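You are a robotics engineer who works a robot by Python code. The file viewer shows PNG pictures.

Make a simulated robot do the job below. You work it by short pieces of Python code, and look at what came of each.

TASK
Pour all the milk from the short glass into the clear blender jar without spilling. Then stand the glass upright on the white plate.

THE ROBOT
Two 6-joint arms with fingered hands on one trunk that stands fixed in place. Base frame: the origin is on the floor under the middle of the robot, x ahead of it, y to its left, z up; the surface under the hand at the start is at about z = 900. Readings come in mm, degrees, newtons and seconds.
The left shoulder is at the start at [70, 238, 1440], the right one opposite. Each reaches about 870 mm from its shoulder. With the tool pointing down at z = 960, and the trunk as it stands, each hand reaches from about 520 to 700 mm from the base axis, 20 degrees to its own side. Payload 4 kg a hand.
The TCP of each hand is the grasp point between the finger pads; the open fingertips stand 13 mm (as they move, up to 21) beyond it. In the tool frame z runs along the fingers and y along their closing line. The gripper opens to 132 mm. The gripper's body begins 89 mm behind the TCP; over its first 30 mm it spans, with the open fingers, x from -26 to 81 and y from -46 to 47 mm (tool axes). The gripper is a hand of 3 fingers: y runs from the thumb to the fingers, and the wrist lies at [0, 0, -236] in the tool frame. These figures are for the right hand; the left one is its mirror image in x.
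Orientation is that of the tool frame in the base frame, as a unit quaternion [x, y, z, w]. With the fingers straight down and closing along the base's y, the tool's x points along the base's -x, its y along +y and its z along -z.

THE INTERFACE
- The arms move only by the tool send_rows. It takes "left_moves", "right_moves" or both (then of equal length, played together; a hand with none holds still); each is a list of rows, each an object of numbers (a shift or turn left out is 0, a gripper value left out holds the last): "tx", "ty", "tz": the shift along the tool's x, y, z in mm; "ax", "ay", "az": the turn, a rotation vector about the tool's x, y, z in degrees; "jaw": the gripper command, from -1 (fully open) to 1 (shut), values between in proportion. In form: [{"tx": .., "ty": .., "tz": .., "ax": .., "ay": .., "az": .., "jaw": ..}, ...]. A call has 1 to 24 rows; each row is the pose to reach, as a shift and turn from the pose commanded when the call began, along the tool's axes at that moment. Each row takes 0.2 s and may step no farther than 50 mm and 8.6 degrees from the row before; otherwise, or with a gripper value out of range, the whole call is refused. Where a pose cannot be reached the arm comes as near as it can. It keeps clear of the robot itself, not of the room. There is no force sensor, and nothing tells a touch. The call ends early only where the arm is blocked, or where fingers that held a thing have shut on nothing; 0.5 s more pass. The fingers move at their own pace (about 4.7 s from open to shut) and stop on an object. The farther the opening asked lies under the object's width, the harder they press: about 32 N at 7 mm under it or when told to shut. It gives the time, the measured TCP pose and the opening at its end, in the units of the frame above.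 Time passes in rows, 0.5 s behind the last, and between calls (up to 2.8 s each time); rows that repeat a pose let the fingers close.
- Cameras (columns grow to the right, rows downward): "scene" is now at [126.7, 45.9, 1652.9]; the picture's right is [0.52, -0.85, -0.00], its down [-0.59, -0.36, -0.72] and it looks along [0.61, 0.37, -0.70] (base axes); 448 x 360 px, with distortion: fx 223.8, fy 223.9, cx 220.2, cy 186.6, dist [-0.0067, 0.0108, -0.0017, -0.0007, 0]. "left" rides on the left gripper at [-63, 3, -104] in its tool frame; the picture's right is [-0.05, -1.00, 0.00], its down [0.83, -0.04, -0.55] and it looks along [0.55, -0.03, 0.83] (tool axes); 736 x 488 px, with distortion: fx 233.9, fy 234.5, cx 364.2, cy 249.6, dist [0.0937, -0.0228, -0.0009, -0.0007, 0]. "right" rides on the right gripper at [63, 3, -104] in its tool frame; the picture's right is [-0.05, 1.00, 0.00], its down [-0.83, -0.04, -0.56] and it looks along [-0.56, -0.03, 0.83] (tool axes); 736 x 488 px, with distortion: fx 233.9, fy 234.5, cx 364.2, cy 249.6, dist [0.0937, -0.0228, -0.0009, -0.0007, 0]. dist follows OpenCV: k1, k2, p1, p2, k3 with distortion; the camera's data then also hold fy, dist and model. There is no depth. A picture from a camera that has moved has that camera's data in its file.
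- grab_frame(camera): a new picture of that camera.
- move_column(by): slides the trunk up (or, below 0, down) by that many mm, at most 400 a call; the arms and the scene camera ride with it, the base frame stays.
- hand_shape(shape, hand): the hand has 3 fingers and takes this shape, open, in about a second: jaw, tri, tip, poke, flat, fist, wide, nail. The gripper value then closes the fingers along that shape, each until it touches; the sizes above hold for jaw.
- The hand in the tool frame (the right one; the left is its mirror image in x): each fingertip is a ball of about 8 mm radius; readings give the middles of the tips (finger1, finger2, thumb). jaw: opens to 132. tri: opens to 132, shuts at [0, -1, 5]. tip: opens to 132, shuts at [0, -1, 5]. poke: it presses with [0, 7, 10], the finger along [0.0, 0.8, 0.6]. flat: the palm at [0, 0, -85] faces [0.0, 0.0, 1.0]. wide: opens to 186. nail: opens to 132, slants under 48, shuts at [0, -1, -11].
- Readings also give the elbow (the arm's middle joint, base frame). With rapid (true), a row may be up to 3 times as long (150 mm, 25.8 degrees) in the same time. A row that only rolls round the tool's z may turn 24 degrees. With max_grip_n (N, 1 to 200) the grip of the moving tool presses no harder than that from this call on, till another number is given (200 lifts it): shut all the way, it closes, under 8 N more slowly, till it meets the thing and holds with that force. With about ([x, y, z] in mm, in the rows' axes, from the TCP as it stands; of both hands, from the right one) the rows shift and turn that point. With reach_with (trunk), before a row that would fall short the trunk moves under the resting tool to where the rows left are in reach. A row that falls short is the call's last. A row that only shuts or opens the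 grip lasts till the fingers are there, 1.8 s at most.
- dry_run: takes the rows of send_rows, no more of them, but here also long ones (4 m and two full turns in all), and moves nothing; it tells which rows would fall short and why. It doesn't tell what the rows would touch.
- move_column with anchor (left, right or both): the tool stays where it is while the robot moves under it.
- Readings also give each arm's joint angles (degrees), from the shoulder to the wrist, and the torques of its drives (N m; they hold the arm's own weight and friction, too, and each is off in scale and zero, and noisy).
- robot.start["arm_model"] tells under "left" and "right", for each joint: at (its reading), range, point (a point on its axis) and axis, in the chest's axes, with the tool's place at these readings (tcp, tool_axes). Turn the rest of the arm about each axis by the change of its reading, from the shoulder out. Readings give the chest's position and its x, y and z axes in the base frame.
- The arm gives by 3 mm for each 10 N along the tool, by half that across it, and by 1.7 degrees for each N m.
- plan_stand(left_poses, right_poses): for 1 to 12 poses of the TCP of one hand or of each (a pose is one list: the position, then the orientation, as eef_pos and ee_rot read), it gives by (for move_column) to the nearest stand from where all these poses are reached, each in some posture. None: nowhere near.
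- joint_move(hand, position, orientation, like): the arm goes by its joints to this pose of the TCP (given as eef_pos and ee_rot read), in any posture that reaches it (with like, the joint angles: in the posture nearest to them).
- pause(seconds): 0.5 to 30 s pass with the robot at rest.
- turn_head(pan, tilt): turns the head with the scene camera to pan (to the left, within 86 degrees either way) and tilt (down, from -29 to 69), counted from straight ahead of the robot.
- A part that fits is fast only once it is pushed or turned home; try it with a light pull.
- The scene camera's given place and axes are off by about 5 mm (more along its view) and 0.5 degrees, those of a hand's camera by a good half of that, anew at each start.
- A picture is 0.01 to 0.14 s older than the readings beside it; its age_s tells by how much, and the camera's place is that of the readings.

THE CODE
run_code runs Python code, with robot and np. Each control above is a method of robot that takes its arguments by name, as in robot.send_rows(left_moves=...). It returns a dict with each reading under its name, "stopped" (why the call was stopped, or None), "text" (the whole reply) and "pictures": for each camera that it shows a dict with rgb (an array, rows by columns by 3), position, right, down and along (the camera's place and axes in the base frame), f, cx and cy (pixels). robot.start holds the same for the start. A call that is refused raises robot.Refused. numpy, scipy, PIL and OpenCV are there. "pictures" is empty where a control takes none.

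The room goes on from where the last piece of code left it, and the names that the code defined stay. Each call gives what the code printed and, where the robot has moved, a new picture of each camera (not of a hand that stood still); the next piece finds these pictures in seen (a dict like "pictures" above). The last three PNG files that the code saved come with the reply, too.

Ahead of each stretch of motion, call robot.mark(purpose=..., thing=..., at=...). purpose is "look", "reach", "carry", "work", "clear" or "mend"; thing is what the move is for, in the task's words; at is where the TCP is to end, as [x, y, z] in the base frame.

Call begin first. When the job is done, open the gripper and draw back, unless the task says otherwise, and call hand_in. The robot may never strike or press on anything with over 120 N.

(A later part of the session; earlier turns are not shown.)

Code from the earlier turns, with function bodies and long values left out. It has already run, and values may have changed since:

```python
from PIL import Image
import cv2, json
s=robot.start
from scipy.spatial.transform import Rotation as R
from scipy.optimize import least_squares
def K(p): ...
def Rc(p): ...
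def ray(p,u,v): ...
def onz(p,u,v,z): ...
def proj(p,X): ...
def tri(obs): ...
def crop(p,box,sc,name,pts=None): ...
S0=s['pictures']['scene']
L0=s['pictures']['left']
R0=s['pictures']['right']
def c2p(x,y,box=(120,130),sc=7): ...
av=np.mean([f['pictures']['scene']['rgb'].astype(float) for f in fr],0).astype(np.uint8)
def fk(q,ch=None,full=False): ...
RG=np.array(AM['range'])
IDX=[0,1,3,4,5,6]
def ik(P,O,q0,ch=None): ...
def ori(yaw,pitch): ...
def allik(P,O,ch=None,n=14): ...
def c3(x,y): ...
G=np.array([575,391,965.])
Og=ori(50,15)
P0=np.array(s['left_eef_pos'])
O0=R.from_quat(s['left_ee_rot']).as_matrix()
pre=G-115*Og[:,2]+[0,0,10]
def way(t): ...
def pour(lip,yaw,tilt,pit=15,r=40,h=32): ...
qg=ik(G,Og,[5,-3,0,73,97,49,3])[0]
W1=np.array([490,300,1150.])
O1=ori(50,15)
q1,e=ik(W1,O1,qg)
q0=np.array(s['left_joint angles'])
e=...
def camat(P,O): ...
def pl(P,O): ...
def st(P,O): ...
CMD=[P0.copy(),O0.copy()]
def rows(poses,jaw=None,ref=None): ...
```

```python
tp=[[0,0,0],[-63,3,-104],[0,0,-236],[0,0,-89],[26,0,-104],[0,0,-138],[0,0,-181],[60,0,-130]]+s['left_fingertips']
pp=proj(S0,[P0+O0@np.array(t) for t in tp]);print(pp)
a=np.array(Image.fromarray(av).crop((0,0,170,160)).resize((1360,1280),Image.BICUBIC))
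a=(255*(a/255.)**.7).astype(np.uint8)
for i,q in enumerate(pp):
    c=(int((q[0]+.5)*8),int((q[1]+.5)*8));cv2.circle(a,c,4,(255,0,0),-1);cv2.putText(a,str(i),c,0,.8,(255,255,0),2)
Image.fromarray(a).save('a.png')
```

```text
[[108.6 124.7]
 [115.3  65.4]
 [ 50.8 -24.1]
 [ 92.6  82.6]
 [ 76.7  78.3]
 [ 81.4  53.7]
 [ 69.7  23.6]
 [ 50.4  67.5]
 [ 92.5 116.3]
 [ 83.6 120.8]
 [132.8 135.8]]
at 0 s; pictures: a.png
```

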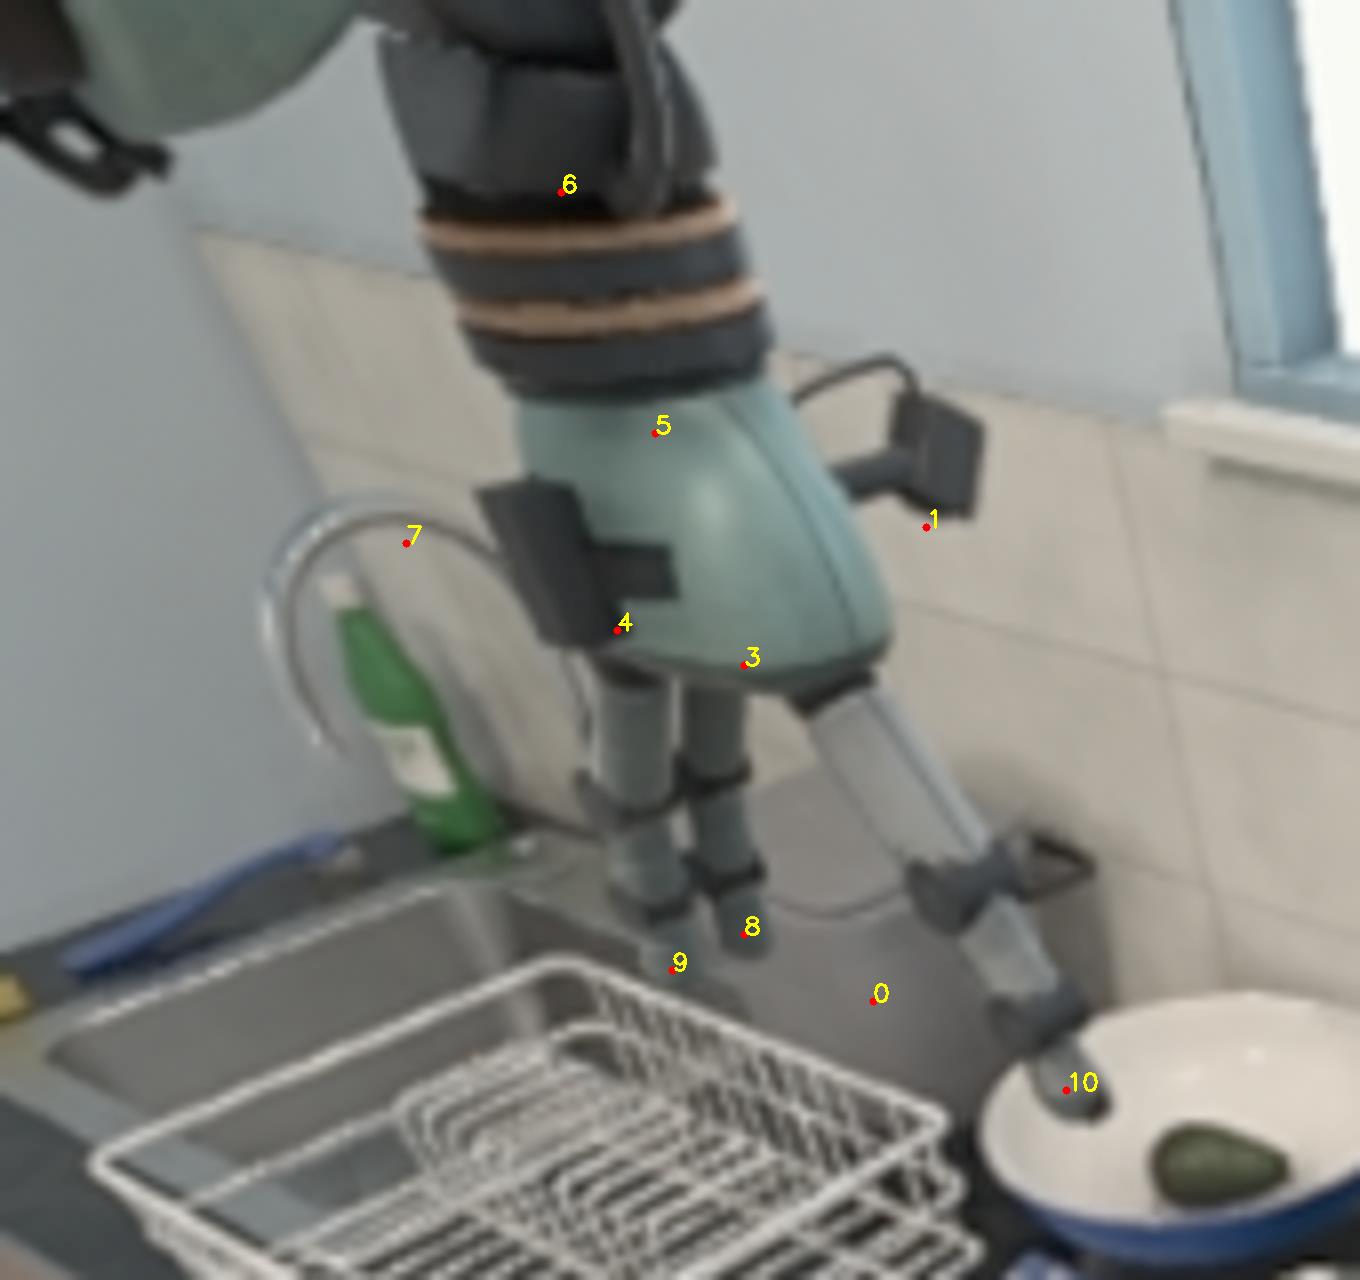

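```python
from scipy.optimize import minimize
def plen(qs,n=10):
    L=0;A=0
    for a,b in zip(qs[:-1],qs[1:]):
        pr=None
        for t in np.linspace(0,1,n):
            P,O=fk(a+(b-a)*t)
            if pr is not None:
                L+=np.linalg.norm(P-pr[0]);A+=np.degrees(R.from_matrix(O@pr[1].T).magnitude())
            pr=(P,O)
    return L,A
Opre=ori(40,12);pre=G-75*Opre[:,2]+[0,0,45]
qpre=ik(pre,Opre,qg)[0];print(qpre,plen([q0,qpre]))
def cost(x):
    q=np.zeros(7);q[IDX]=x;L,A=plen([q0,q,qpre],7);return L+2.5*A
for j6min,j5b in((12,(-164,164)),(15,(60,164)),(25,(60,164))):
    b=[tuple(r) for r in RG[IDX]];b[4]=(j6min,115);b[1]=(0,60);b[3]=j5b
    r=minimize(cost,[0,40,100,max(j5b[0],0),30,0],bounds=b,method='L-BFGS-B',options=dict(maxiter=60))
    qm=np.zeros(7);qm[IDX]=r.x;print(qm,plen([q0,qm,qpre]))
    for a,b_ in((q0,qm),(qm,qpre)):
        for t in np.linspace(0,1,6):
            P,O=fk(a+(b_-a)*t);print('  ',P,(O[:,2]*100).round(),(O[:,0]*100).round())
```

```text
[-12.8  -8.    0.   99.6  97.2  39.2  -9.6] (np.float64(833.5375291367413), np.float64(319.9653766741851))
[ 20.4  36.6   0.   43.2  -0.9 115.  -17.2] (np.float64(531.8710149625034), np.float64(319.48333291752067))
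   [ 379.6  487.9 1407.2] [   0.    0. -100.] [-100.    0.   -0.]
   [ 396.5  463.8 1385.8] [  4. -49. -87.] [-96. -26.  11.]
   [ 414.5  447.5 1375.7] [  7. -86. -51.] [-87. -30.  39.]
   [ 431.8  444.5 1363.5] [   8. -100.   -3.] [-76.  -8.  64.]
   [ 447.7  448.6 1334.4] [  8. -88.  46.] [-63.  31.  71.]
   [ 461.1  444.  1281.1] [  9. -57.  82.] [-48.  70.  53.]
   [ 461.1  444.  1281.1] [  9. -57.  82.] [-48.  70.  53.]
   [ 484.1  454.2 1279.4] [ 18. -12.  98.] [-48.  86.  19.]
   [ 499.2  477.4 1236.1] [30. 37. 88.] [-44.  87. -22.]
   [ 509.6  477.2 1154.6] [45. 71. 54.] [-37.  70. -61.]
   [ 515.7  429.5 1069.2] [60. 79. 11.] [-28.  34. -90.]
   [ 518.8  343.8 1025.6] [ 75.  63. -21.] [-16. -13. -98.]
[-15.6   0.    0.   91.8  60.   39.4  16.2] (np.float64(683.9001587106319), np.float64(324.223867130751))
   [ 379.6  487.9 1407.2] [   0.    0. -100.] [-100.    0.   -0.]
   [ 417.3  353.3 1348.3] [  3. -76. -65.] [-95. -23.  23.]
   [ 454.7  296.6 1374.9] [ 16. -98.  13.] [-68.  -1.  73.]
   [ 502.   343.4 1365.1] [ 44. -54.  72.] [-28.  68.  68.]
   [ 528.6  404.6 1240.6] [72. 15. 68.] [ -3.  98. -18.]
   [ 507.   366.6 1046.7] [83. 55. 12.] [ -5.  29. -95.]
   [ 507.   366.6 1046.7] [83. 55. 12.] [ -5.  29. -95.]
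   [ 508.   367.7 1043.7] [80. 59.  7.] [ -8.  21. -97.]
   [ 509.6  366.1 1039.6] [78. 62.  0.] [-10.  13. -99.]
   [ 511.8  361.6 1034.8] [77. 64. -7.] [-12.   4. -99.]
   [ 514.8  354.1 1029.9] [ 75.  64. -14.] [-14.  -5. -99.]
   [ 518.8  343.8 1025.6] [ 75.  63. -21.] [-16. -13. -98.]
[-15.6   0.    0.   91.8  60.   39.4  16.2] (np.float64(683.9001587106319), np.float64(324.223867130751))
   [ 379.6  487.9 1407.2] [   0.    0. -100.] [-100.    0.   -0.]
   [ 417.3  353.3 1348.3] [  3. -76. -65.] [-95. -23.  23.]
   [ 454.7  296.6 1374.9] [ 16. -98.  13.] [-68.  -1.  73.]
   [ 502.   343.4 1365.1] [ 44. -54.  72.] [-28.  68.  68.]
   [ 528.6  404.6 1240.6] [72. 15. 68.] [ -3.  98. -18.]
   [ 507.   366.6 1046.7] [83. 55. 12.] [ -5.  29. -95.]
   [ 507.   366.6 1046.7] [83. 55. 12.] [ -5.  29. -95.]
   [ 508.   367.7 1043.7] [80. 59.  7.] [ -8.  21. -97.]
   [ 509.6  366.1 1039.6] [78. 62.  0.] [-10.  13. -99.]
   [ 511.8  361.6 1034.8] [77. 64. -7.] [-12.   4. -99.]
   [ 514.8  354.1 1029.9] [ 75.  64. -14.] [-14.  -5. -99.]
   [ 518.8  343.8 1025.6] [ 75.  63. -21.] [-16. -13. -98.]
at 0 s; pictures: none, as the robot has not moved
```

```python
W1=np.array([520,358,1095.]);O1=ori(37,12)
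q1,e=ik(W1,O1,qg);print(q1,e,st(W1,O1))
for t in np.linspace(0,1,11):
    P,O,pts=fk(q0+(q1-q0)*t,full=True);print(round(t,1),P,(O[:,2]*100).round(),pts[3],pts[5])
def rep(r):
    global LAST
    LAST=r
    for k in('stopped','clock','left_eef_pos','left_ee_rot','left_gripper_width','left_fingertips','left_joint angles','left_joint torques','chest position'): print(k,r.get(k))
    Om=R.from_quat(r['left_ee_rot']).as_matrix()
    print('err',np.array(r['left_eef_pos'])-CMD[0],np.degrees(R.from_matrix(Om@CMD[1].T).as_rotvec()))
if e<.5 and q1[1]>-9:
    robot.mark(purpose='reach',thing='short glass of milk',at=[575,391,965])
    try:
        r=robot.joint_move(hand='left',position=pl(W1,O1)[:3],orientation=pl(W1,O1)[3:],like=[float(x) for x in q1])
        CMD=[W1.copy(),O1.copy()];rep(r)
    except robot.Refused as ex: print('refused',ex)
```

```text
[-14.4  -4.7   0.  113.9 116.3  40.9 -30.1] 3.234533132357208e-12 by: 0.0
0.0 [ 379.6  487.9 1407.2] [   0.    0. -100.] [  67.4  518.3 1594.8] [ 379.   487.9 1643.6]
0.1 [ 388.4  385.9 1367.1] [ -4. -50. -86.] [  84.9  544.6 1532. ] [ 396.7  504.9 1571.2]
0.2 [ 389.3  303.3 1381.5] [ -8. -87. -49.] [  97.   556.7 1463.8] [ 408.4  508.8 1496.8]
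0.3 [ 393.8  264.4 1428.7] [  -8. -100.    2.] [ 102.9  554.  1394. ] [ 413.6  499.9 1423.8]
0.4 [ 408.5  276.6 1476.6] [ -2. -86.  51.] [ 102.4  536.7 1325.9] [ 412.6  479.3 1355.1]
0.5 [ 433.9  328.6 1495.2] [ 12. -51.  85.] [  95.9  505.5 1263.1] [ 406.1  448.6 1293.5]
0.6 [ 464.2  395.3 1466.6] [29. -6. 95.] [  84.2  462.  1208.9] [ 395.   409.7 1241.1]
0.7 [ 491.9  447.4 1391.1] [47. 35. 81.] [  68.8  408.1 1166. ] [ 380.9  364.8 1199.4]
0.8 [ 510.6  461.9 1285.9] [61. 62. 49.] [  51.5  346.3 1136.4] [ 365.2  316.4 1169.3]
0.9 [ 518.9  429.6 1178.3] [72. 69. 11.] [  34.3  279.5 1121.5] [ 349.5  267.  1151.1]
1.0 [ 520.  358. 1095.] [ 78.  59. -21.] [  19.4  210.7 1121.7] [ 335.3  218.9 1144.1]
stopped None
clock 6.3
left_eef_pos [519.7, 358.4, 1094.5]
left_ee_rot [-0.247, 0.738, 0.201, 0.595]
left_gripper_width 131.9
left_fingertips [[-11.7, 74.2, 4.6], [12.5, 74.0, 5.5], [0.6, -74.6, 3.8]]
left_joint angles [-15.0, -5.0, 0.0, 114.5, 115.8, 40.8, -30.0]
left_joint torques [4.1, 0.91, -0.22, 6.17, -0.58, -0.24, -0.09]
chest position [3.3, -0.5, 1438.9]
err [-0.3  0.4 -0.5] [0.  0.2 0.1]
at 6 s; pictures: scene, left
```

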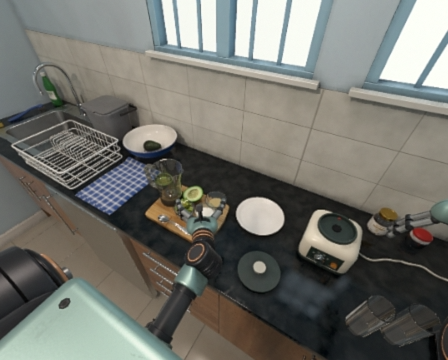

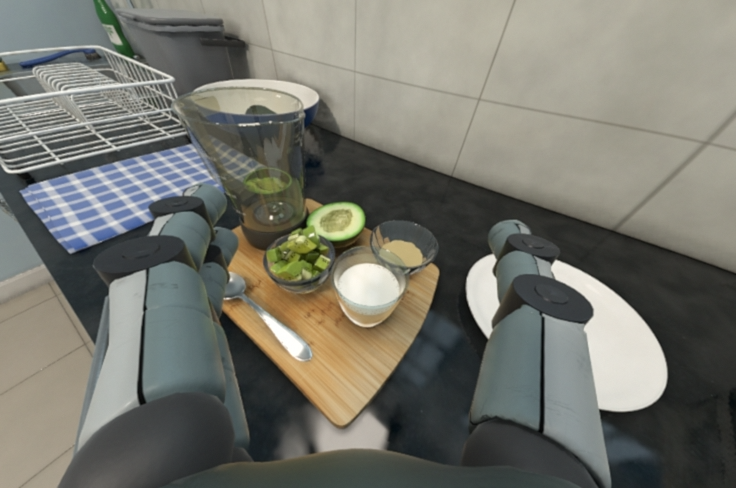

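```python
def avg(cam,n=6):
    fr=[robot.grab_frame(camera=cam)['pictures'][cam] for i in range(n)]
    p=dict(fr[-1]);p['rgb']=np.mean([f['rgb'].astype(float) for f in fr],0).astype(np.uint8);return p
L1=avg('left');S1=avg('scene');S0['rgb']=av
print(L1['position'],S1['position'])
crop(L1,(255,205,450,340),7,'a.png')
crop(L1,(160,70,330,260),7,'b.png')
```

```text
[ 447.8  308.  1179. ] [ 126.4   44.  1653. ]
at 6 s; pictures: a.png, b.png
```

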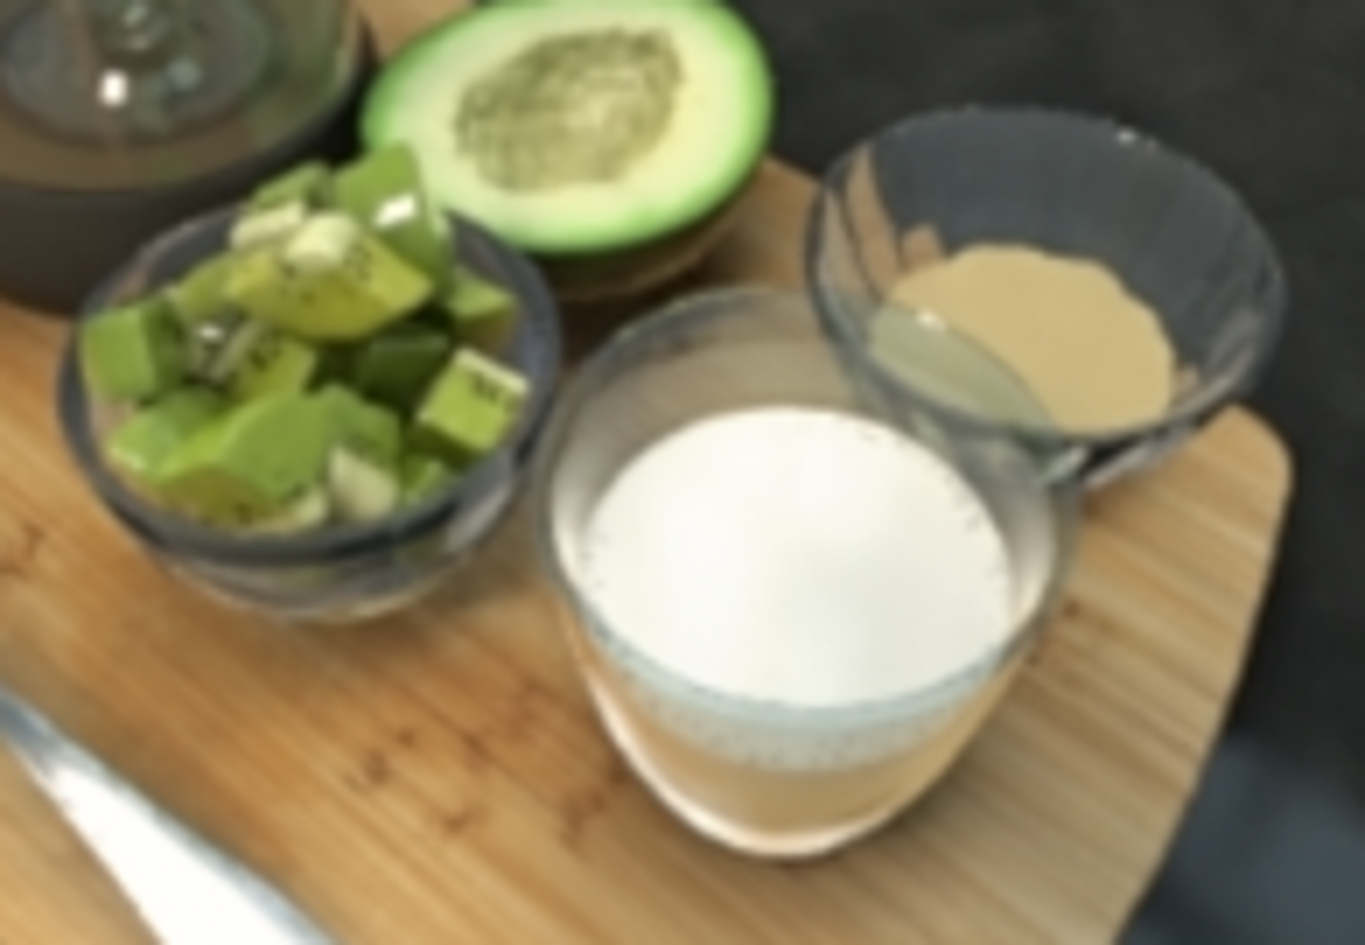

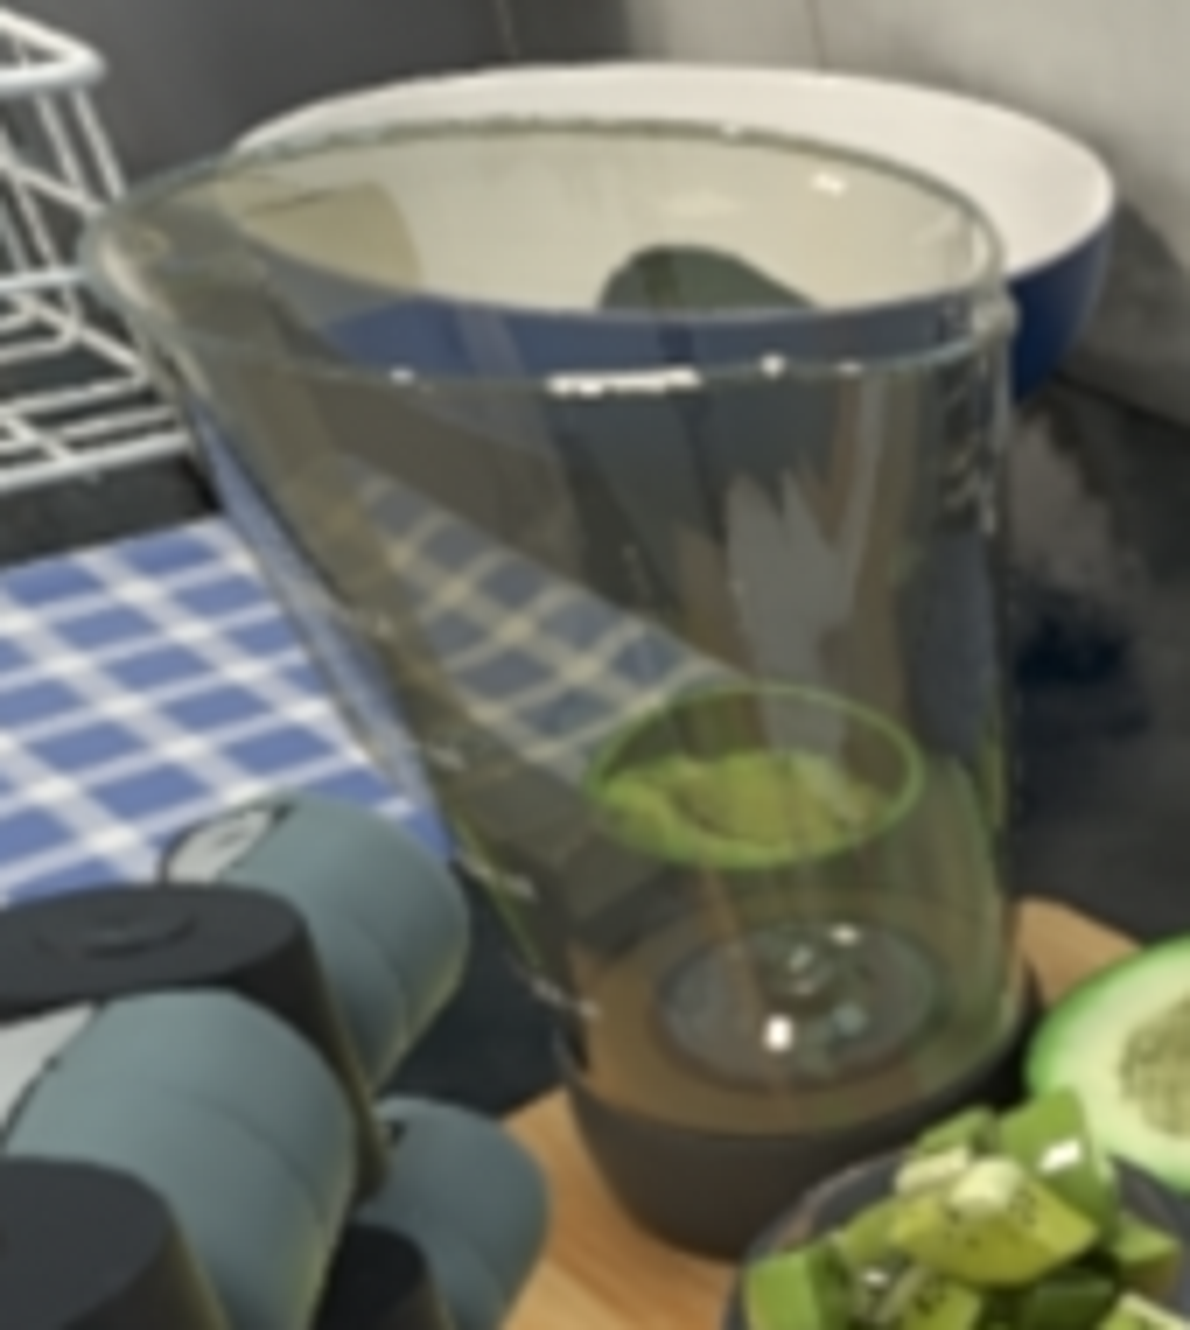

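```python
def circ(c,n=120):
    t=np.linspace(0,2*np.pi,n,endpoint=False);return np.c_[c[0]+c[3]*np.cos(t),c[1]+c[3]*np.sin(t),np.full(n,c[2])]
def cres(c,obs):
    out=[]
    for p,pts in obs:
        poly=proj(p,circ(c,180)).astype(np.float32)
        out+= [cv2.pointPolygonTest(poly,(float(u),float(v)),True) for u,v in pts]
    return np.array(out)
def fitc(obs,c0,z=None):
    f=(lambda x:cres(x,obs)) if z is None else (lambda x:np.r_[cres(x,obs),10*(x[2]-z)])
    r=least_squares(f,np.array(c0,float),diff_step=3e-4);return r.x,round(float(np.sqrt(np.mean(r.fun**2))),2)
def cv_(pts,box,sc): return [c2p(x,y,box,sc) for x,y in pts]
A=lambda pts:(L1,cv_(pts,(255,205),7));B=lambda pts:(L1,cv_(pts,(160,70),7));Sx=lambda pts:(S0,cv_(pts,(135,150),12))
grim=[A([(535,500),(560,400),(640,320),(760,285),(940,315),(1040,410),(1078,520),(1040,625),(940,700),(820,725),(680,695),(575,605)]),Sx([(722,720),(760,650),(830,622),(965,720)])]
milk=[A([(582,560),(620,480),(700,422),(790,406),(900,432),(985,510),(1013,600)]),Sx([(745,760),(790,700),(850,686),(915,705),(947,750)])]
kiwi=[A([(58,400),(90,305),(170,235),(490,235),(555,310),(555,400),(460,505),(300,565),(170,548),(85,480)]),Sx([(470,700),(510,625),(712,690),(680,755),(580,795),(500,765)])]
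hon=[A([(808,250),(850,155),(980,105),(1130,130),(1245,215),(1287,310),(1240,400),(1130,445)]),Sx([(843,600),(880,525),(970,493),(1060,520),(1105,595),(1065,665),(975,697),(885,668)])]
jar=[B([(80,250),(150,180),(300,138),(520,115),(730,125),(900,168),(990,235),(850,372),(630,385),(400,378),(230,348),(120,305)]),Sx([(215,200),(270,140),(350,108),(450,108),(520,145),(560,200),(500,305)])]
for n,o,c0 in(('grim',grim,[575,391,995,40]),('milk',milk,[575,391,970,35]),('kiwi',kiwi,[565,488,960,40]),('hon',hon,[670,400,960,45]),('jar',jar,[600,590,1090,60])):
    print(n,fitc(o,c0))
print('b2',tri([(S0,*c3(800,1160)),(L1,340,425),(L0,444,70)]))
print('b2',tri([(L1,340,425),(L0,444.5,70.5)]))
print('spoon',tri([(L1,310,358),(L0,415.5,53.5),(S0,*c3(683,1010))]))
print('b3',tri([(S0,*c3(1130,675)),(L1,*c2p(1280,440,(255,205),7))]))
print('jar hub',tri([(S0,*c3(432,505)),(L1,*c2p(800,970,(160,70),7))]))
crop(L1,(455,240,680,425),6,'a.png');crop(S0,(228,188,294,244),14,'b.png');crop(R0,(595,75,736,250),6,'c.png')
```

```text
grim (array([570.9, 385.3, 999.2,  38.2]), 0.43)
milk (array([566.2, 382.3, 984.7,  31. ]), 0.52)
kiwi (array([564.8, 487.7, 956.6,  44. ]), 0.7)
hon (array([659.6, 394.6, 970.3,  44.7]), 0.74)
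jar (array([ 597.4,  577.4, 1097.8,   59.9]), 0.94)
b2 (array([474.9, 338.8, 908. ]), [array([ 0.9, -0.7]), array([1.1, 1.4]), array([-2.1,  2.4])])
b2 (array([475.5, 338.3, 922.1]), [array([ 1.6, -2. ]), array([-0.4,  1.2])])
spoon (array([496.1, 400. , 915.7]), [array([1.2, 0.6]), array([-1.7,  2.6]), array([ 0.7, -0.6])])
b3 (array([689.3, 347.1, 924.1]), [array([-0.1, -0.7]), array([-0. ,  2.2])])
jar hub (array([602.2, 589.1, 957.8]), [array([ 0.3, -0.6]), array([-1.3,  1.6])])
at 6 s; pictures: a.png, b.png, c.png
```

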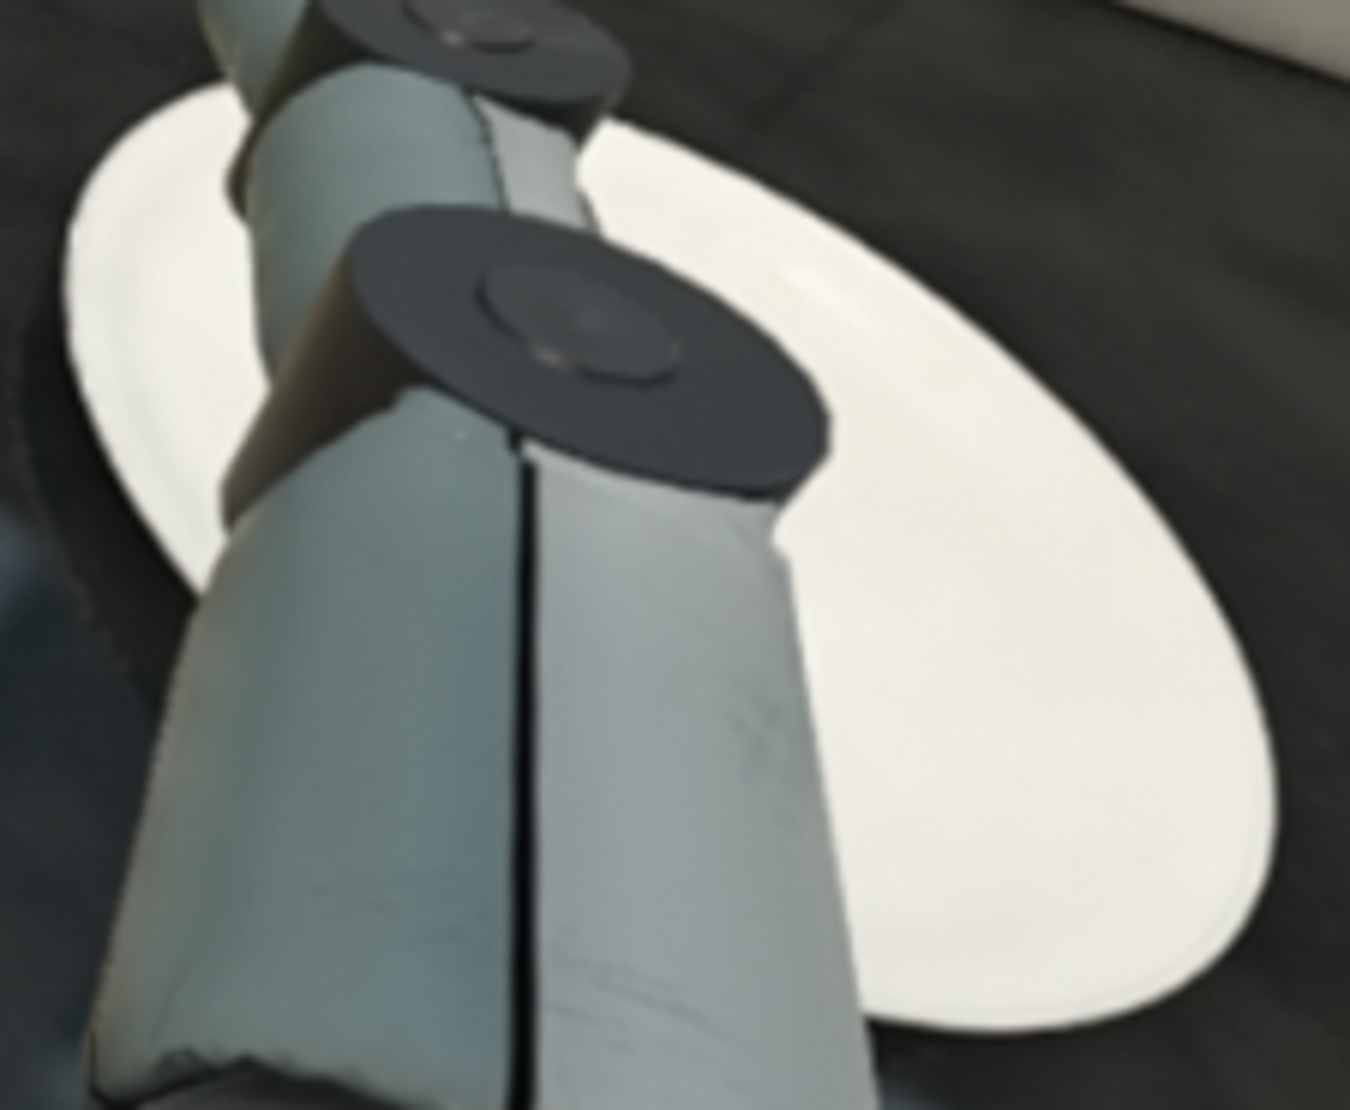

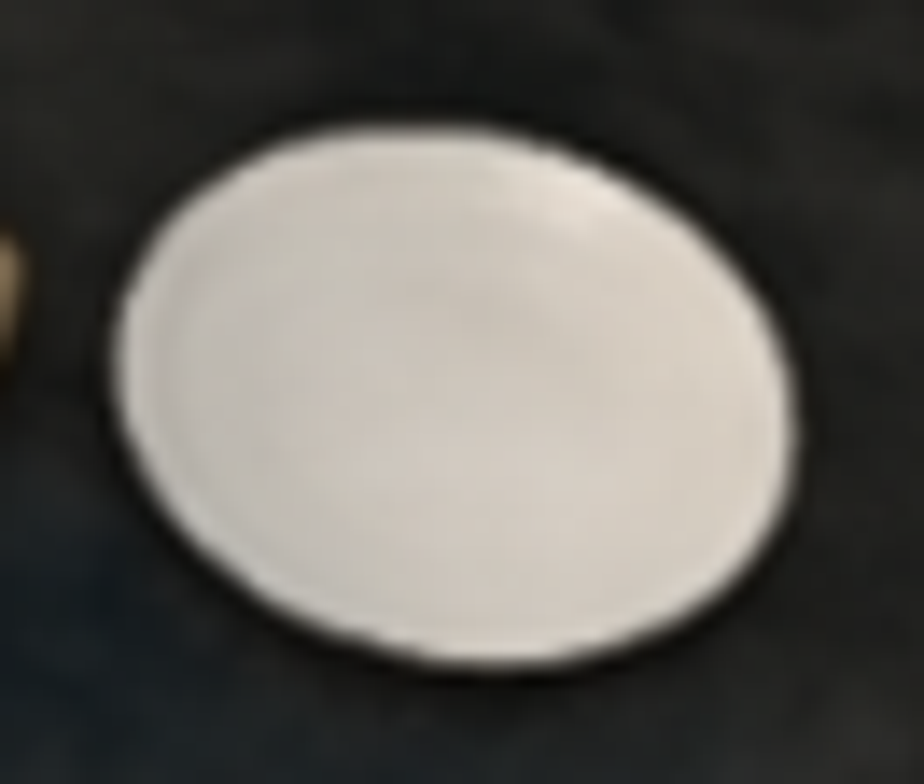

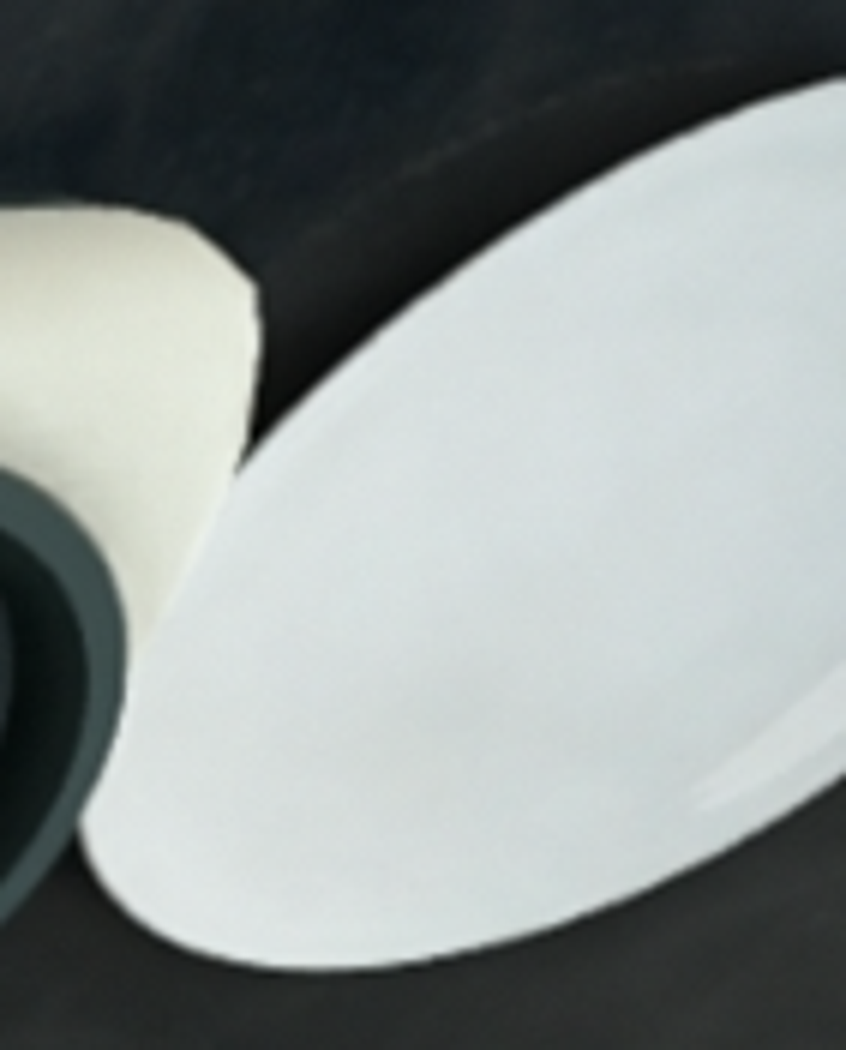

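```python
plate=[(L1,cv_([(65,270),(100,160),(200,88),(620,122),(800,208),(1000,335),(1180,540),(1275,790),(1230,950),(1050,1030),(880,1020),(190,590),(95,420)],(455,240),6)),
(S0,cv_([(110,360),(160,225),(280,140),(420,122),(560,148),(700,228),(797,420),(750,570),(620,655),(490,672),(320,632),(170,515)],(228,188),14)),
(R0,cv_([(840,77),(650,150),(450,272),(270,430),(90,860),(180,945),(320,970),(520,938),(700,865),(840,778)],(595,75),6))]
print('plate',fitc(plate,[713,210,915,88]),fitc([plate[0],plate[2]],[713,210,915,88]),fitc(plate[:2],[713,210,915,88]))
def sm(t): return t*t*(3-2*t)
def line(P,O,n,ref=None):
    Pa,Oa=CMD if ref is None else ref
    rv=R.from_matrix(O@Oa.T).as_rotvec()
    return [(Pa+(np.array(P)-Pa)*sm(t),R.from_rotvec(rv*sm(t)).as_matrix()@Oa) for t in np.arange(1,n+1)/n]
def go(poses,jaw=None,**kw):
    global CMD
    r=robot.send_rows(left_moves=rows(poses,jaw),**kw)
    CMD=[np.array(poses[-1][0],float),poses[-1][1].copy()];rep(r);return r
def jw(w): return 1-2*w/132
Opre=ori(43,12);pre=np.array([533,350,980.])
print(ik(pre,Opre,qg))
ps=line(pre,Opre,8)
d=robot.dry_run(left_moves=rows(ps));print(d['text'])
if 'short' not in d['text'] or 'no row' in d['text']:
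    go(ps,jaw=np.linspace(jw(128),jw(106),8))
```

```text
plate (array([721.8, 210.1, 920.3, 101. ]), 1.32) (array([722.1, 210. , 920.3, 100.9]), 1.41) (array([721. , 211.6, 923.1, 101.1]), 0.99)
(array([-7.1, -6.9,  0. , 86. , 88.8, 42.6,  3.4]), np.float64(1.1091132570286075e-12))
every row is in reach
left fingertips at the last pose, as now bent (base frame): [[488.0, 409.0, 991.0], [484.0, 406.0, 967.0], [587.0, 298.0, 979.0]]
stopped None
clock 8.3
left_eef_pos [532.3, 350.7, 980.2]
left_ee_rot [-0.285, 0.722, 0.229, 0.587]
left_gripper_width 103.3
left_fingertips [[-12.7, 60.0, 4.9], [11.1, 60.4, 4.5], [0.0, -60.9, 4.2]]
left_joint angles [-7.9, -6.9, 0.0, 86.8, 88.3, 42.2, 4.0]
left_joint torques [5.81, -1.03, -0.33, 6.34, -0.65, 0.09, -0.16]
chest position [3.5, -0.5, 1438.9]
err [-0.7  0.7  0.2] [-0.1 -0.3 -0.1]
at 8 s; pictures: scene, left
```

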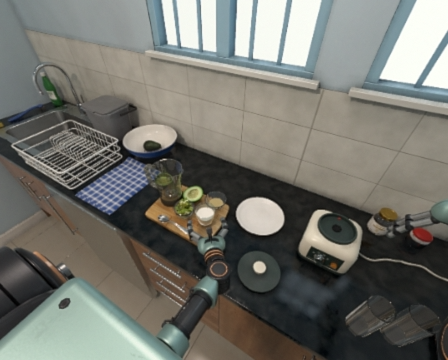

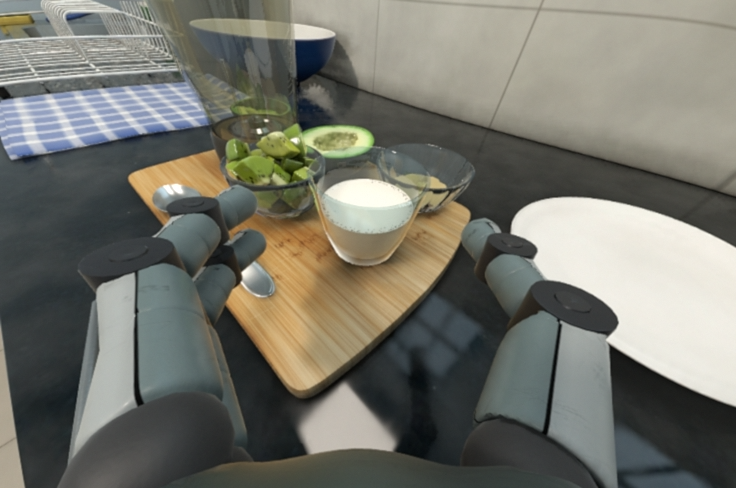

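```python
L2=avg('left')
crop(L2,(290,125,490,280),7,'a.png')
crop(L2,(195,95,345,230),8,'b.png')
```

```text
at 8 s; pictures: a.png, b.png
```

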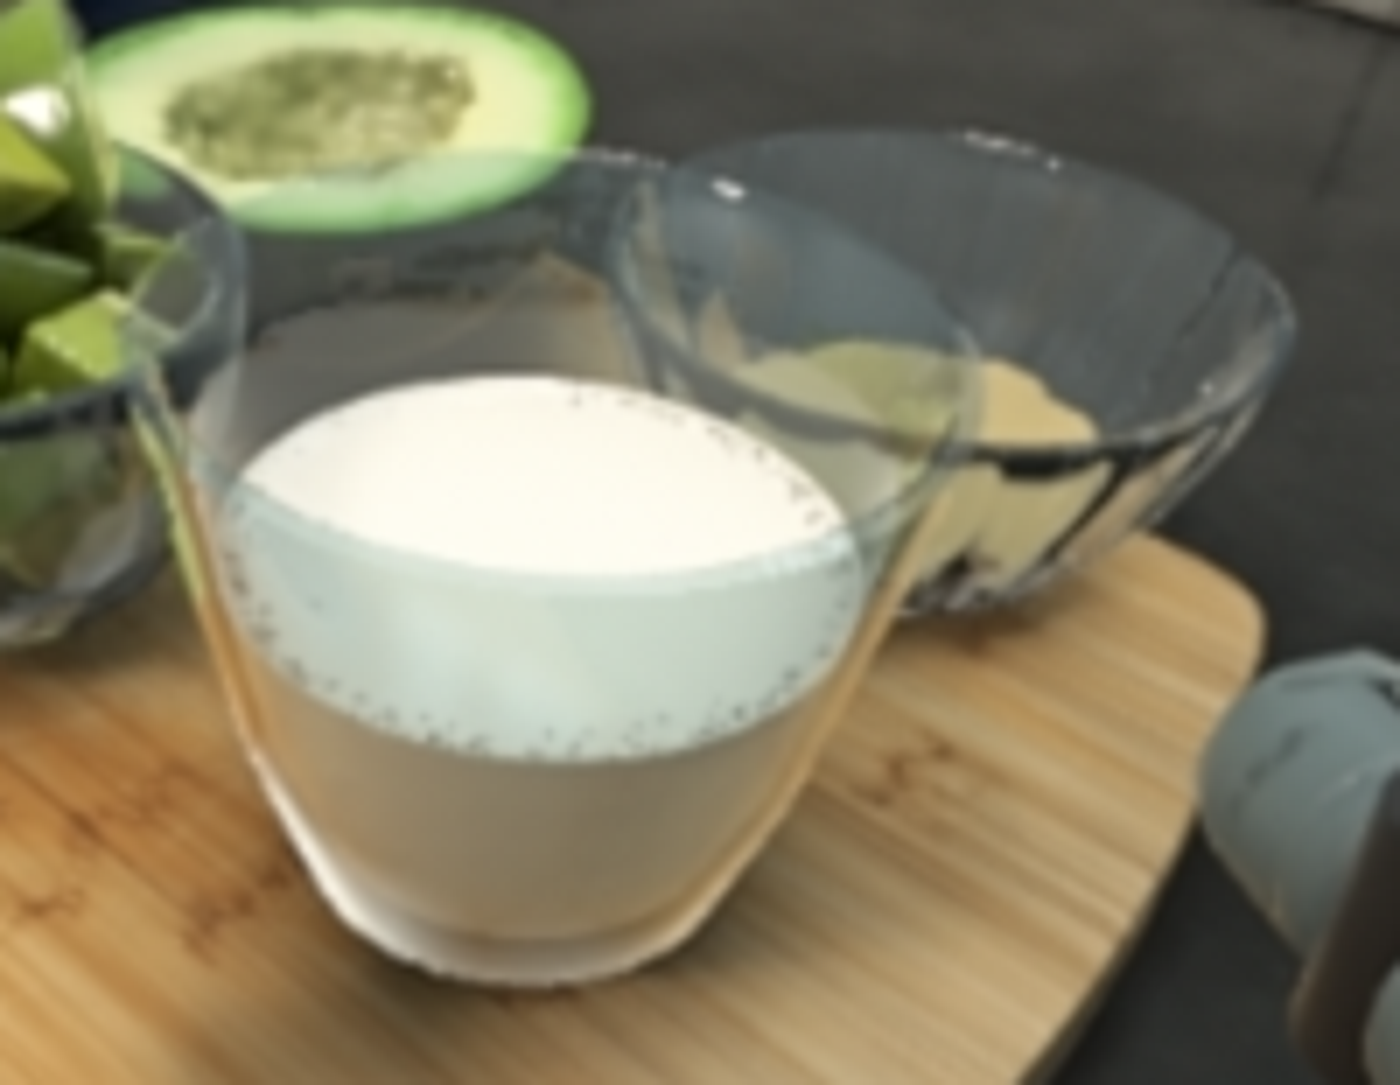

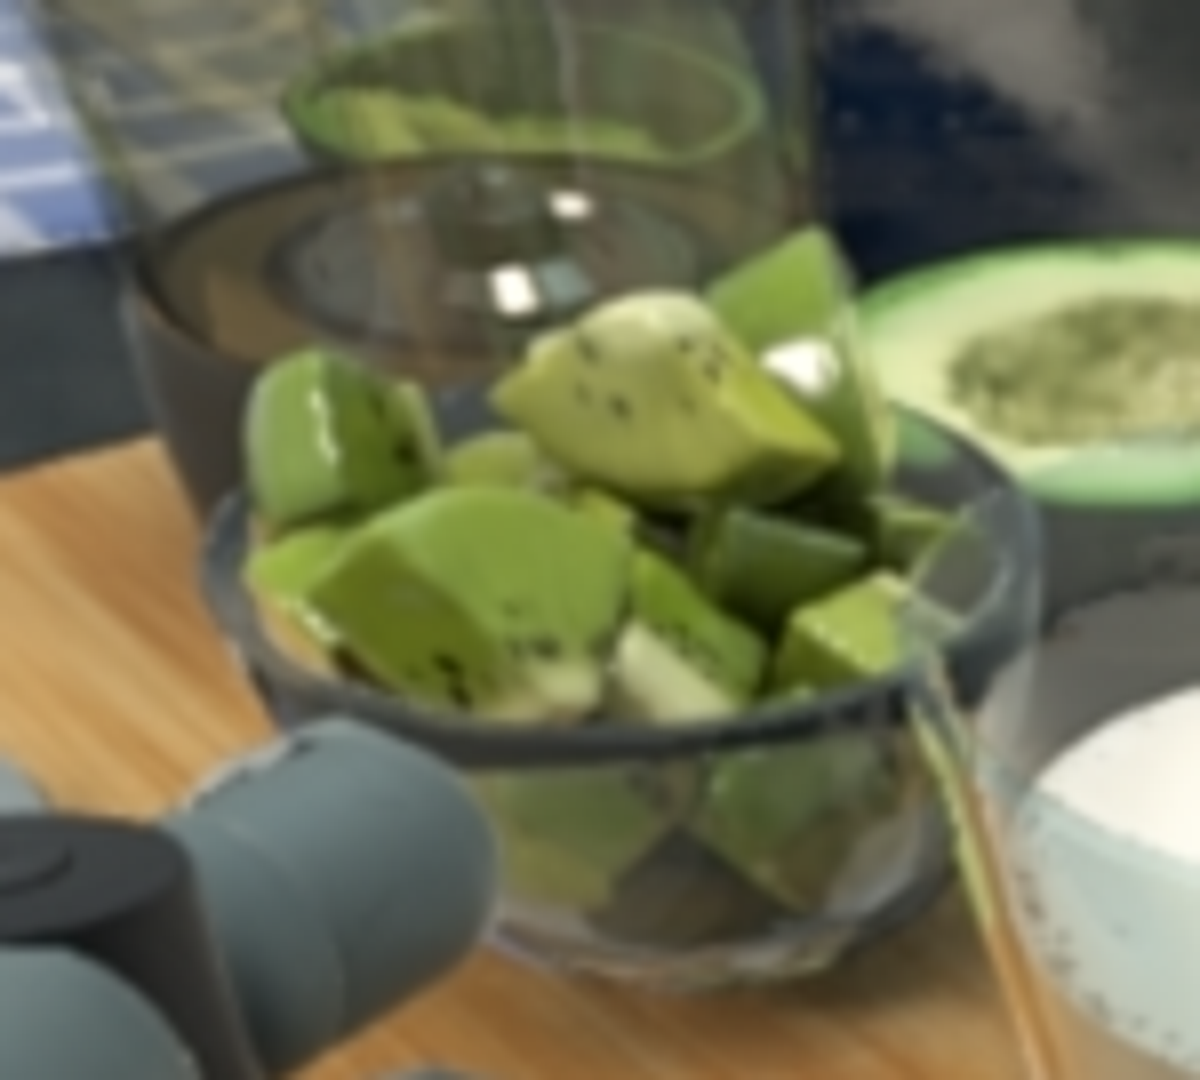

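```python
C=lambda pts:(L2,cv_(pts,(290,125),7));D=lambda pts:(L2,cv_(pts,(195,95),8))
g2=C([(120,340),(180,245),(280,188),(420,155),(570,148),(730,180),(880,262),(975,360),(945,470),(800,560),(580,590),(380,560),(250,495)])
m2=C([(225,520),(300,420),(400,385),(520,374),(660,394),(780,455),(860,570),(820,675),(700,745),(560,765),(420,745),(290,675)])
h2=C([(610,240),(700,155),(850,127),(1050,155),(1220,225),(1298,320),(1230,410),(1100,455),(990,460)])
k2=D([(200,560),(235,490),(260,680),(480,760),(620,752),(800,720),(1042,560),(1020,485),(920,415)])
for n,o,c0 in(('grim',[grim[0],g2],[575,391,995,40]),('milk',[milk[0],m2],[575,391,970,35]),('kiwi',[kiwi[0],k2],[565,488,960,40]),('hon',[hon[0],h2],[670,400,960,45])):
    print(n,fitc(o,c0))
gb=[C([(335,920),(420,970),(520,990),(620,975),(690,940)]),A([(665,795),(720,838),(790,857),(860,838)])]
print('base',fitc(gb,[572,386,916,28]),fitc(gb,[572,386,916,28],916),fitc(gb,[572,386,916,28],920))
print('board knot',tri([(L1,*c2p(1068,610,(255,205),7)),(L2,*c2p(970,635,(290,125),7))]))
print('board corner',tri([(L1,*c2p(1280,440,(255,205),7)),(L2,*c2p(1255,600,(290,125),7))]))
print('board knot2',tri([(L1,*c2p(455,822,(255,205),7)),(L2,*c2p(45,908,(290,125),7))]))
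print('hub',tri([(L1,*c2p(800,965,(160,70),7)),(L2,*c2p(490,185,(195,95),8))]))
jb=[B([(560,1040),(620,1110),(760,1135),(900,1110),(1000,1040)]),D([(130,280),(200,205),(320,170),(520,153),(680,168),(240,360),(170,328)])]
print('jar collar',fitc(jb,[600,585,945,45]))
```

```text
grim (array([582.1, 392.8, 982.3,  41.7]), 0.65)
milk (array([581.9, 392.5, 958.2,  35.6]), 0.56)
kiwi (array([561.9, 484.1, 961.5,  43. ]), 0.69)
hon (array([674.2, 400.7, 956.6,  47.6]), 0.52)
base (array([584.4, 394.6, 911.7,  28.4]), 0.55) (array([582.1, 392.5, 916. ,  28.2]), 0.72) (array([579.9, 390.5, 920. ,  28.1]), 1.13)
board knot (array([608.7, 354.3, 953.2]), [array([1.1, 0.1]), array([-1.6, -0.1])])
board corner (array([705.3, 350.7, 911.5]), [array([0.2, 0. ]), array([-0.2, -0. ])])
board knot2 (array([531.1, 424.1, 912.7]), [array([-0.,  0.]), array([ 0., -0.])])
hub (array([604.5, 588.4, 961. ]), [array([-0.2,  0.1]), array([ 0.2, -0.1])])
jar collar (array([606.2, 595.3, 949. ,  47.7]), 0.25)
at 8 s; pictures: none, as the robot has not moved
```

```python
print('L0 check near edge px',proj(L0,circ([582,392.6,982.3,41.7]))[:,1].max(),proj(L0,circ([582,392.6,914,28.3]))[:,1].max(),proj(L0,circ([582,392.6,958,35.6]))[:,1].max())
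for z in (1085,1090,1095): print(fitc(jar[:1],[600,590,1090,60],z))
J=np.array([606,594,1087.])
def pour2(lipz,yaw,off,tilt,pit=18,r=41,h=32,back=20):
    b=np.radians(yaw+90-off);d=np.array([np.cos(b),np.sin(b),0]);ax=np.cross([0,0,1],d)
    Rt=R.from_rotvec(ax*np.radians(tilt)).as_matrix()
    lip=np.r_[J[:2],lipz]-back*d
    return lip-Rt@(d*r+np.array([0,0,h])),Rt@ori(yaw,pit)
for yaw in (35,45,53):
  for off in (25,40):
    q=qg
    for tl in (0,30,60,90,115):
        P,O=pour2(1105+62*max(0,np.cos(np.radians(tl))),yaw,off,tl);q,e=ik(P,O,q);print(yaw,off,tl,P,q,round(e,1))
for pit in (15,18):
  for yaw in (5,8,11):
    print(pit,yaw,[ik(np.array([720,211,z]),ori(yaw,pit),qg) for z in (942,990,1040)])
print(ik(np.array([581,391,950.]),ori(53,18),qg))
```

```text
L0 check near edge px 13.039158850596294 11.539203611125572 11.251443495925969
(array([ 621.3,  619.8, 1085. ,   69.5]), 1.03)
(array([ 612. ,  603.3, 1090. ,   65.8]), 1.03)
(array([ 602.8,  586.7, 1095. ,   62.1]), 1.03)
35 25 0 [ 616.6  533.9 1135. ] [  3.8  33.5   0.   98.3 160.   48.5 -33.2] 0.0
35 25 30 [ 618.4  523.6 1151.5] [  2.3  34.3   0.  101.  164.   46.9  -8.8] 50.4
35 25 60 [ 617.8  526.8 1155.5] [-50.2 120.6   0.   96.6 144.7  25.6 134. ] 0.0
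35 25 90 [ 615.   542.8 1146. ] [ -2.2  61.7   0.   82.9 100.7 -23.8 145.5] 0.0
35 25 115 [ 611.5  562.8 1155.7] [  2.3  58.7   0.   68.7 138.5 -35.4 126.4] 0.0
35 40 0 [ 600.7  533.2 1135. ] [  0.4  35.7   0.  101.5 160.1  49.7 -30.6] 0.0
35 40 30 [ 599.8  522.8 1151.5] [  3.6  31.2   0.  104.2 164.   57.3 -17.1] 71.2
35 40 60 [ 600.1  526.  1155.5] [-42.7 117.3   0.   93.1 164.    1.5 107.4] 1.4
35 40 90 [ 601.5  542.2 1146. ] [-31.4  99.4   0.   86.5 164.  -22.  113.3] 45.7
35 40 115 [ 603.2  562.4 1155.7] [ 37.8  51.4   0.   34.3 103.4 -81.  130.2] 0.0
45 25 0 [ 626.9  536.7 1135. ] [ 11.1  25.    0.   93.  148.8  55.7 -31.7] 0.0
45 25 30 [ 630.5  526.8 1151.5] [ 11.2  29.    0.   97.5 164.   57.9 -13. ] 27.3
45 25 60 [ 629.3  529.9 1155.5] [ -1.   39.    0.   98.7 164.   36.   29.4] 73.5
45 25 90 [ 623.8  545.1 1146. ] [-22.1  77.4   0.   95.4 164.    4.8 101.7] 42.3
45 25 115 [ 616.8  564.2 1155.7] [ -3.6  59.9   0.   78.4 135.8 -17.9 134. ] 0.0
45 40 0 [ 611.3  533.2 1135. ] [  8.   26.    0.   96.7 149.3  57.2 -30.9] 0.0
45 40 30 [ 612.2  522.8 1151.5] [ 12.4  26.8   0.  100.2 164.   67.2 -19.8] 45.9
45 40 60 [ 611.9  526.  1155.5] [ 11.2  24.8   0.  100.4 164.   63.7   2.6] 123.2
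45 40 90 [ 610.5  542.2 1146. ] [-34.  103.2   0.   89.9 164.  -11.7 122.9] 39.1
45 40 115 [ 608.8  562.4 1155.7] [ 20.7  55.8   0.   54.4 112.9 -62.8 142.5] 0.0
53 25 0 [ 634.6  540.1 1135. ] [ 17.   19.7   0.   86.9 140.   60.4 -28.6] 0.0
53 25 30 [ 639.6  530.9 1151.5] [ 16.3  27.4   0.   94.2 164.   63.5 -12.8] 7.3
53 25 60 [ 638.   533.8 1155.5] [  9.9  30.1   0.   95.8 164.   50.9  19.4] 57.0
53 25 90 [ 630.4  548.1 1146. ] [-15.8  64.8   0.   95.7 164.   12.   91.1] 51.4
53 25 115 [ 620.9  566.  1155.7] [ -5.2  58.9   0.   84.2  99.4  -7.  171.6] 0.0
53 40 0 [ 619.7  534.6 1135. ] [ 14.1  20.    0.   90.9 140.4  62.  -28.7] 0.0
53 40 30 [ 622.1  524.3 1151.5] [ 17.4  25.4   0.   96.5 164.   71.9 -18.5] 25.3
53 40 60 [ 621.3  527.5 1155.5] [ 16.9  23.1   0.   96.7 164.   69.2   3.4] 102.3
53 40 90 [ 617.7  543.3 1146. ] [-37.8 109.3   0.   92.1 164.   -2.7 133.6] 35.0
53 40 115 [ 613.1  563.1 1155.7] [ 11.6  58.9   0.   65.  114.7 -48.9 151.1] 0.0
15 5 [(array([21.2, -4.7,  0. , 46.1, 43.7, 11. , 44.3]), np.float64(1.649201020338854e-13)), (array([ 16.5,  -5.3,   0. ,  62.3, 113.8,   8.3, -27.3]), np.float64(8.785476149060888e-13)), (array([ 14.4,  -6. ,   0. ,  74.4, 149.2,  15.3, -64.1]), np.float64(3.283760407245627e-13))]
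15 8 [(array([21.8, -5.9,  0. , 45. , 52.3, 14.2, 35.9]), np.float64(3.1214377755180097e-13)), (array([ 17. ,  -6.6,   0. ,  61.5, 102.9,  11.5, -16.9]), np.float64(4.806937278106819e-13)), (array([ 14.8,  -7.6,   0. ,  73.6, 136.8,  16.8, -52.6]), np.float64(3.7831306370428413e-13))]
15 11 [(array([22.7, -7. ,  0. , 43.4, 57.1, 17.8, 31.4]), np.float64(2.853895979408402e-13)), (array([ 17.6,  -7.9,   0. ,  60.3,  96.2,  14.9, -10.4]), np.float64(4.16323726976737e-13)), (array([ 15.3,  -9. ,   0. ,  72.6, 126.3,  18.8, -42.9]), np.float64(5.327393383169902e-13))]
18 5 [(array([20.6, -4.7,  0. , 49.5, 73.7,  8. , 14.2]), np.float64(2.4214070003792037e-13)), (array([ 16.6,  -5.4,   0. ,  64.5, 137.5,  11.6, -51. ]), np.float64(5.859872068155864e-13)), (array([ 14.9,  -6.1,   0. ,  75.9, 155.7,  19.9, -70.6]), np.float64(1.0528208363486918e-12))]
18 8 [(array([21.1, -5.9,  0. , 48.5, 75.3, 11.7, 12.8]), np.float64(5.959818441495761e-13)), (array([ 17. ,  -6.7,   0. ,  63.7, 124.1,  13.9, -38. ]), np.float64(1.335650157194742e-12)), (array([ 15.2,  -7.6,   0. ,  75.2, 145.3,  21. , -61.1]), np.float64(3.8182582481865813e-13))]
18 11 [(array([21.9, -7.1,  0. , 47. , 75.5, 15.5, 12.9]), np.float64(1.4214086650320109e-12)), (array([ 17.6,  -8. ,   0. ,  62.5, 114.2,  16.6, -28.4]), np.float64(2.7343541213208943e-13)), (array([ 15.7,  -9.1,   0. ,  74.2, 135.8,  22.4, -52.4]), np.float64(2.543645797119662e-12))]
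(array([ 8.4, -3.1,  0. , 68. , 99.2, 52.2,  3.5]), np.float64(3.081618996456002e-13))
at 8 s; pictures: none, as the robot has not moved
```

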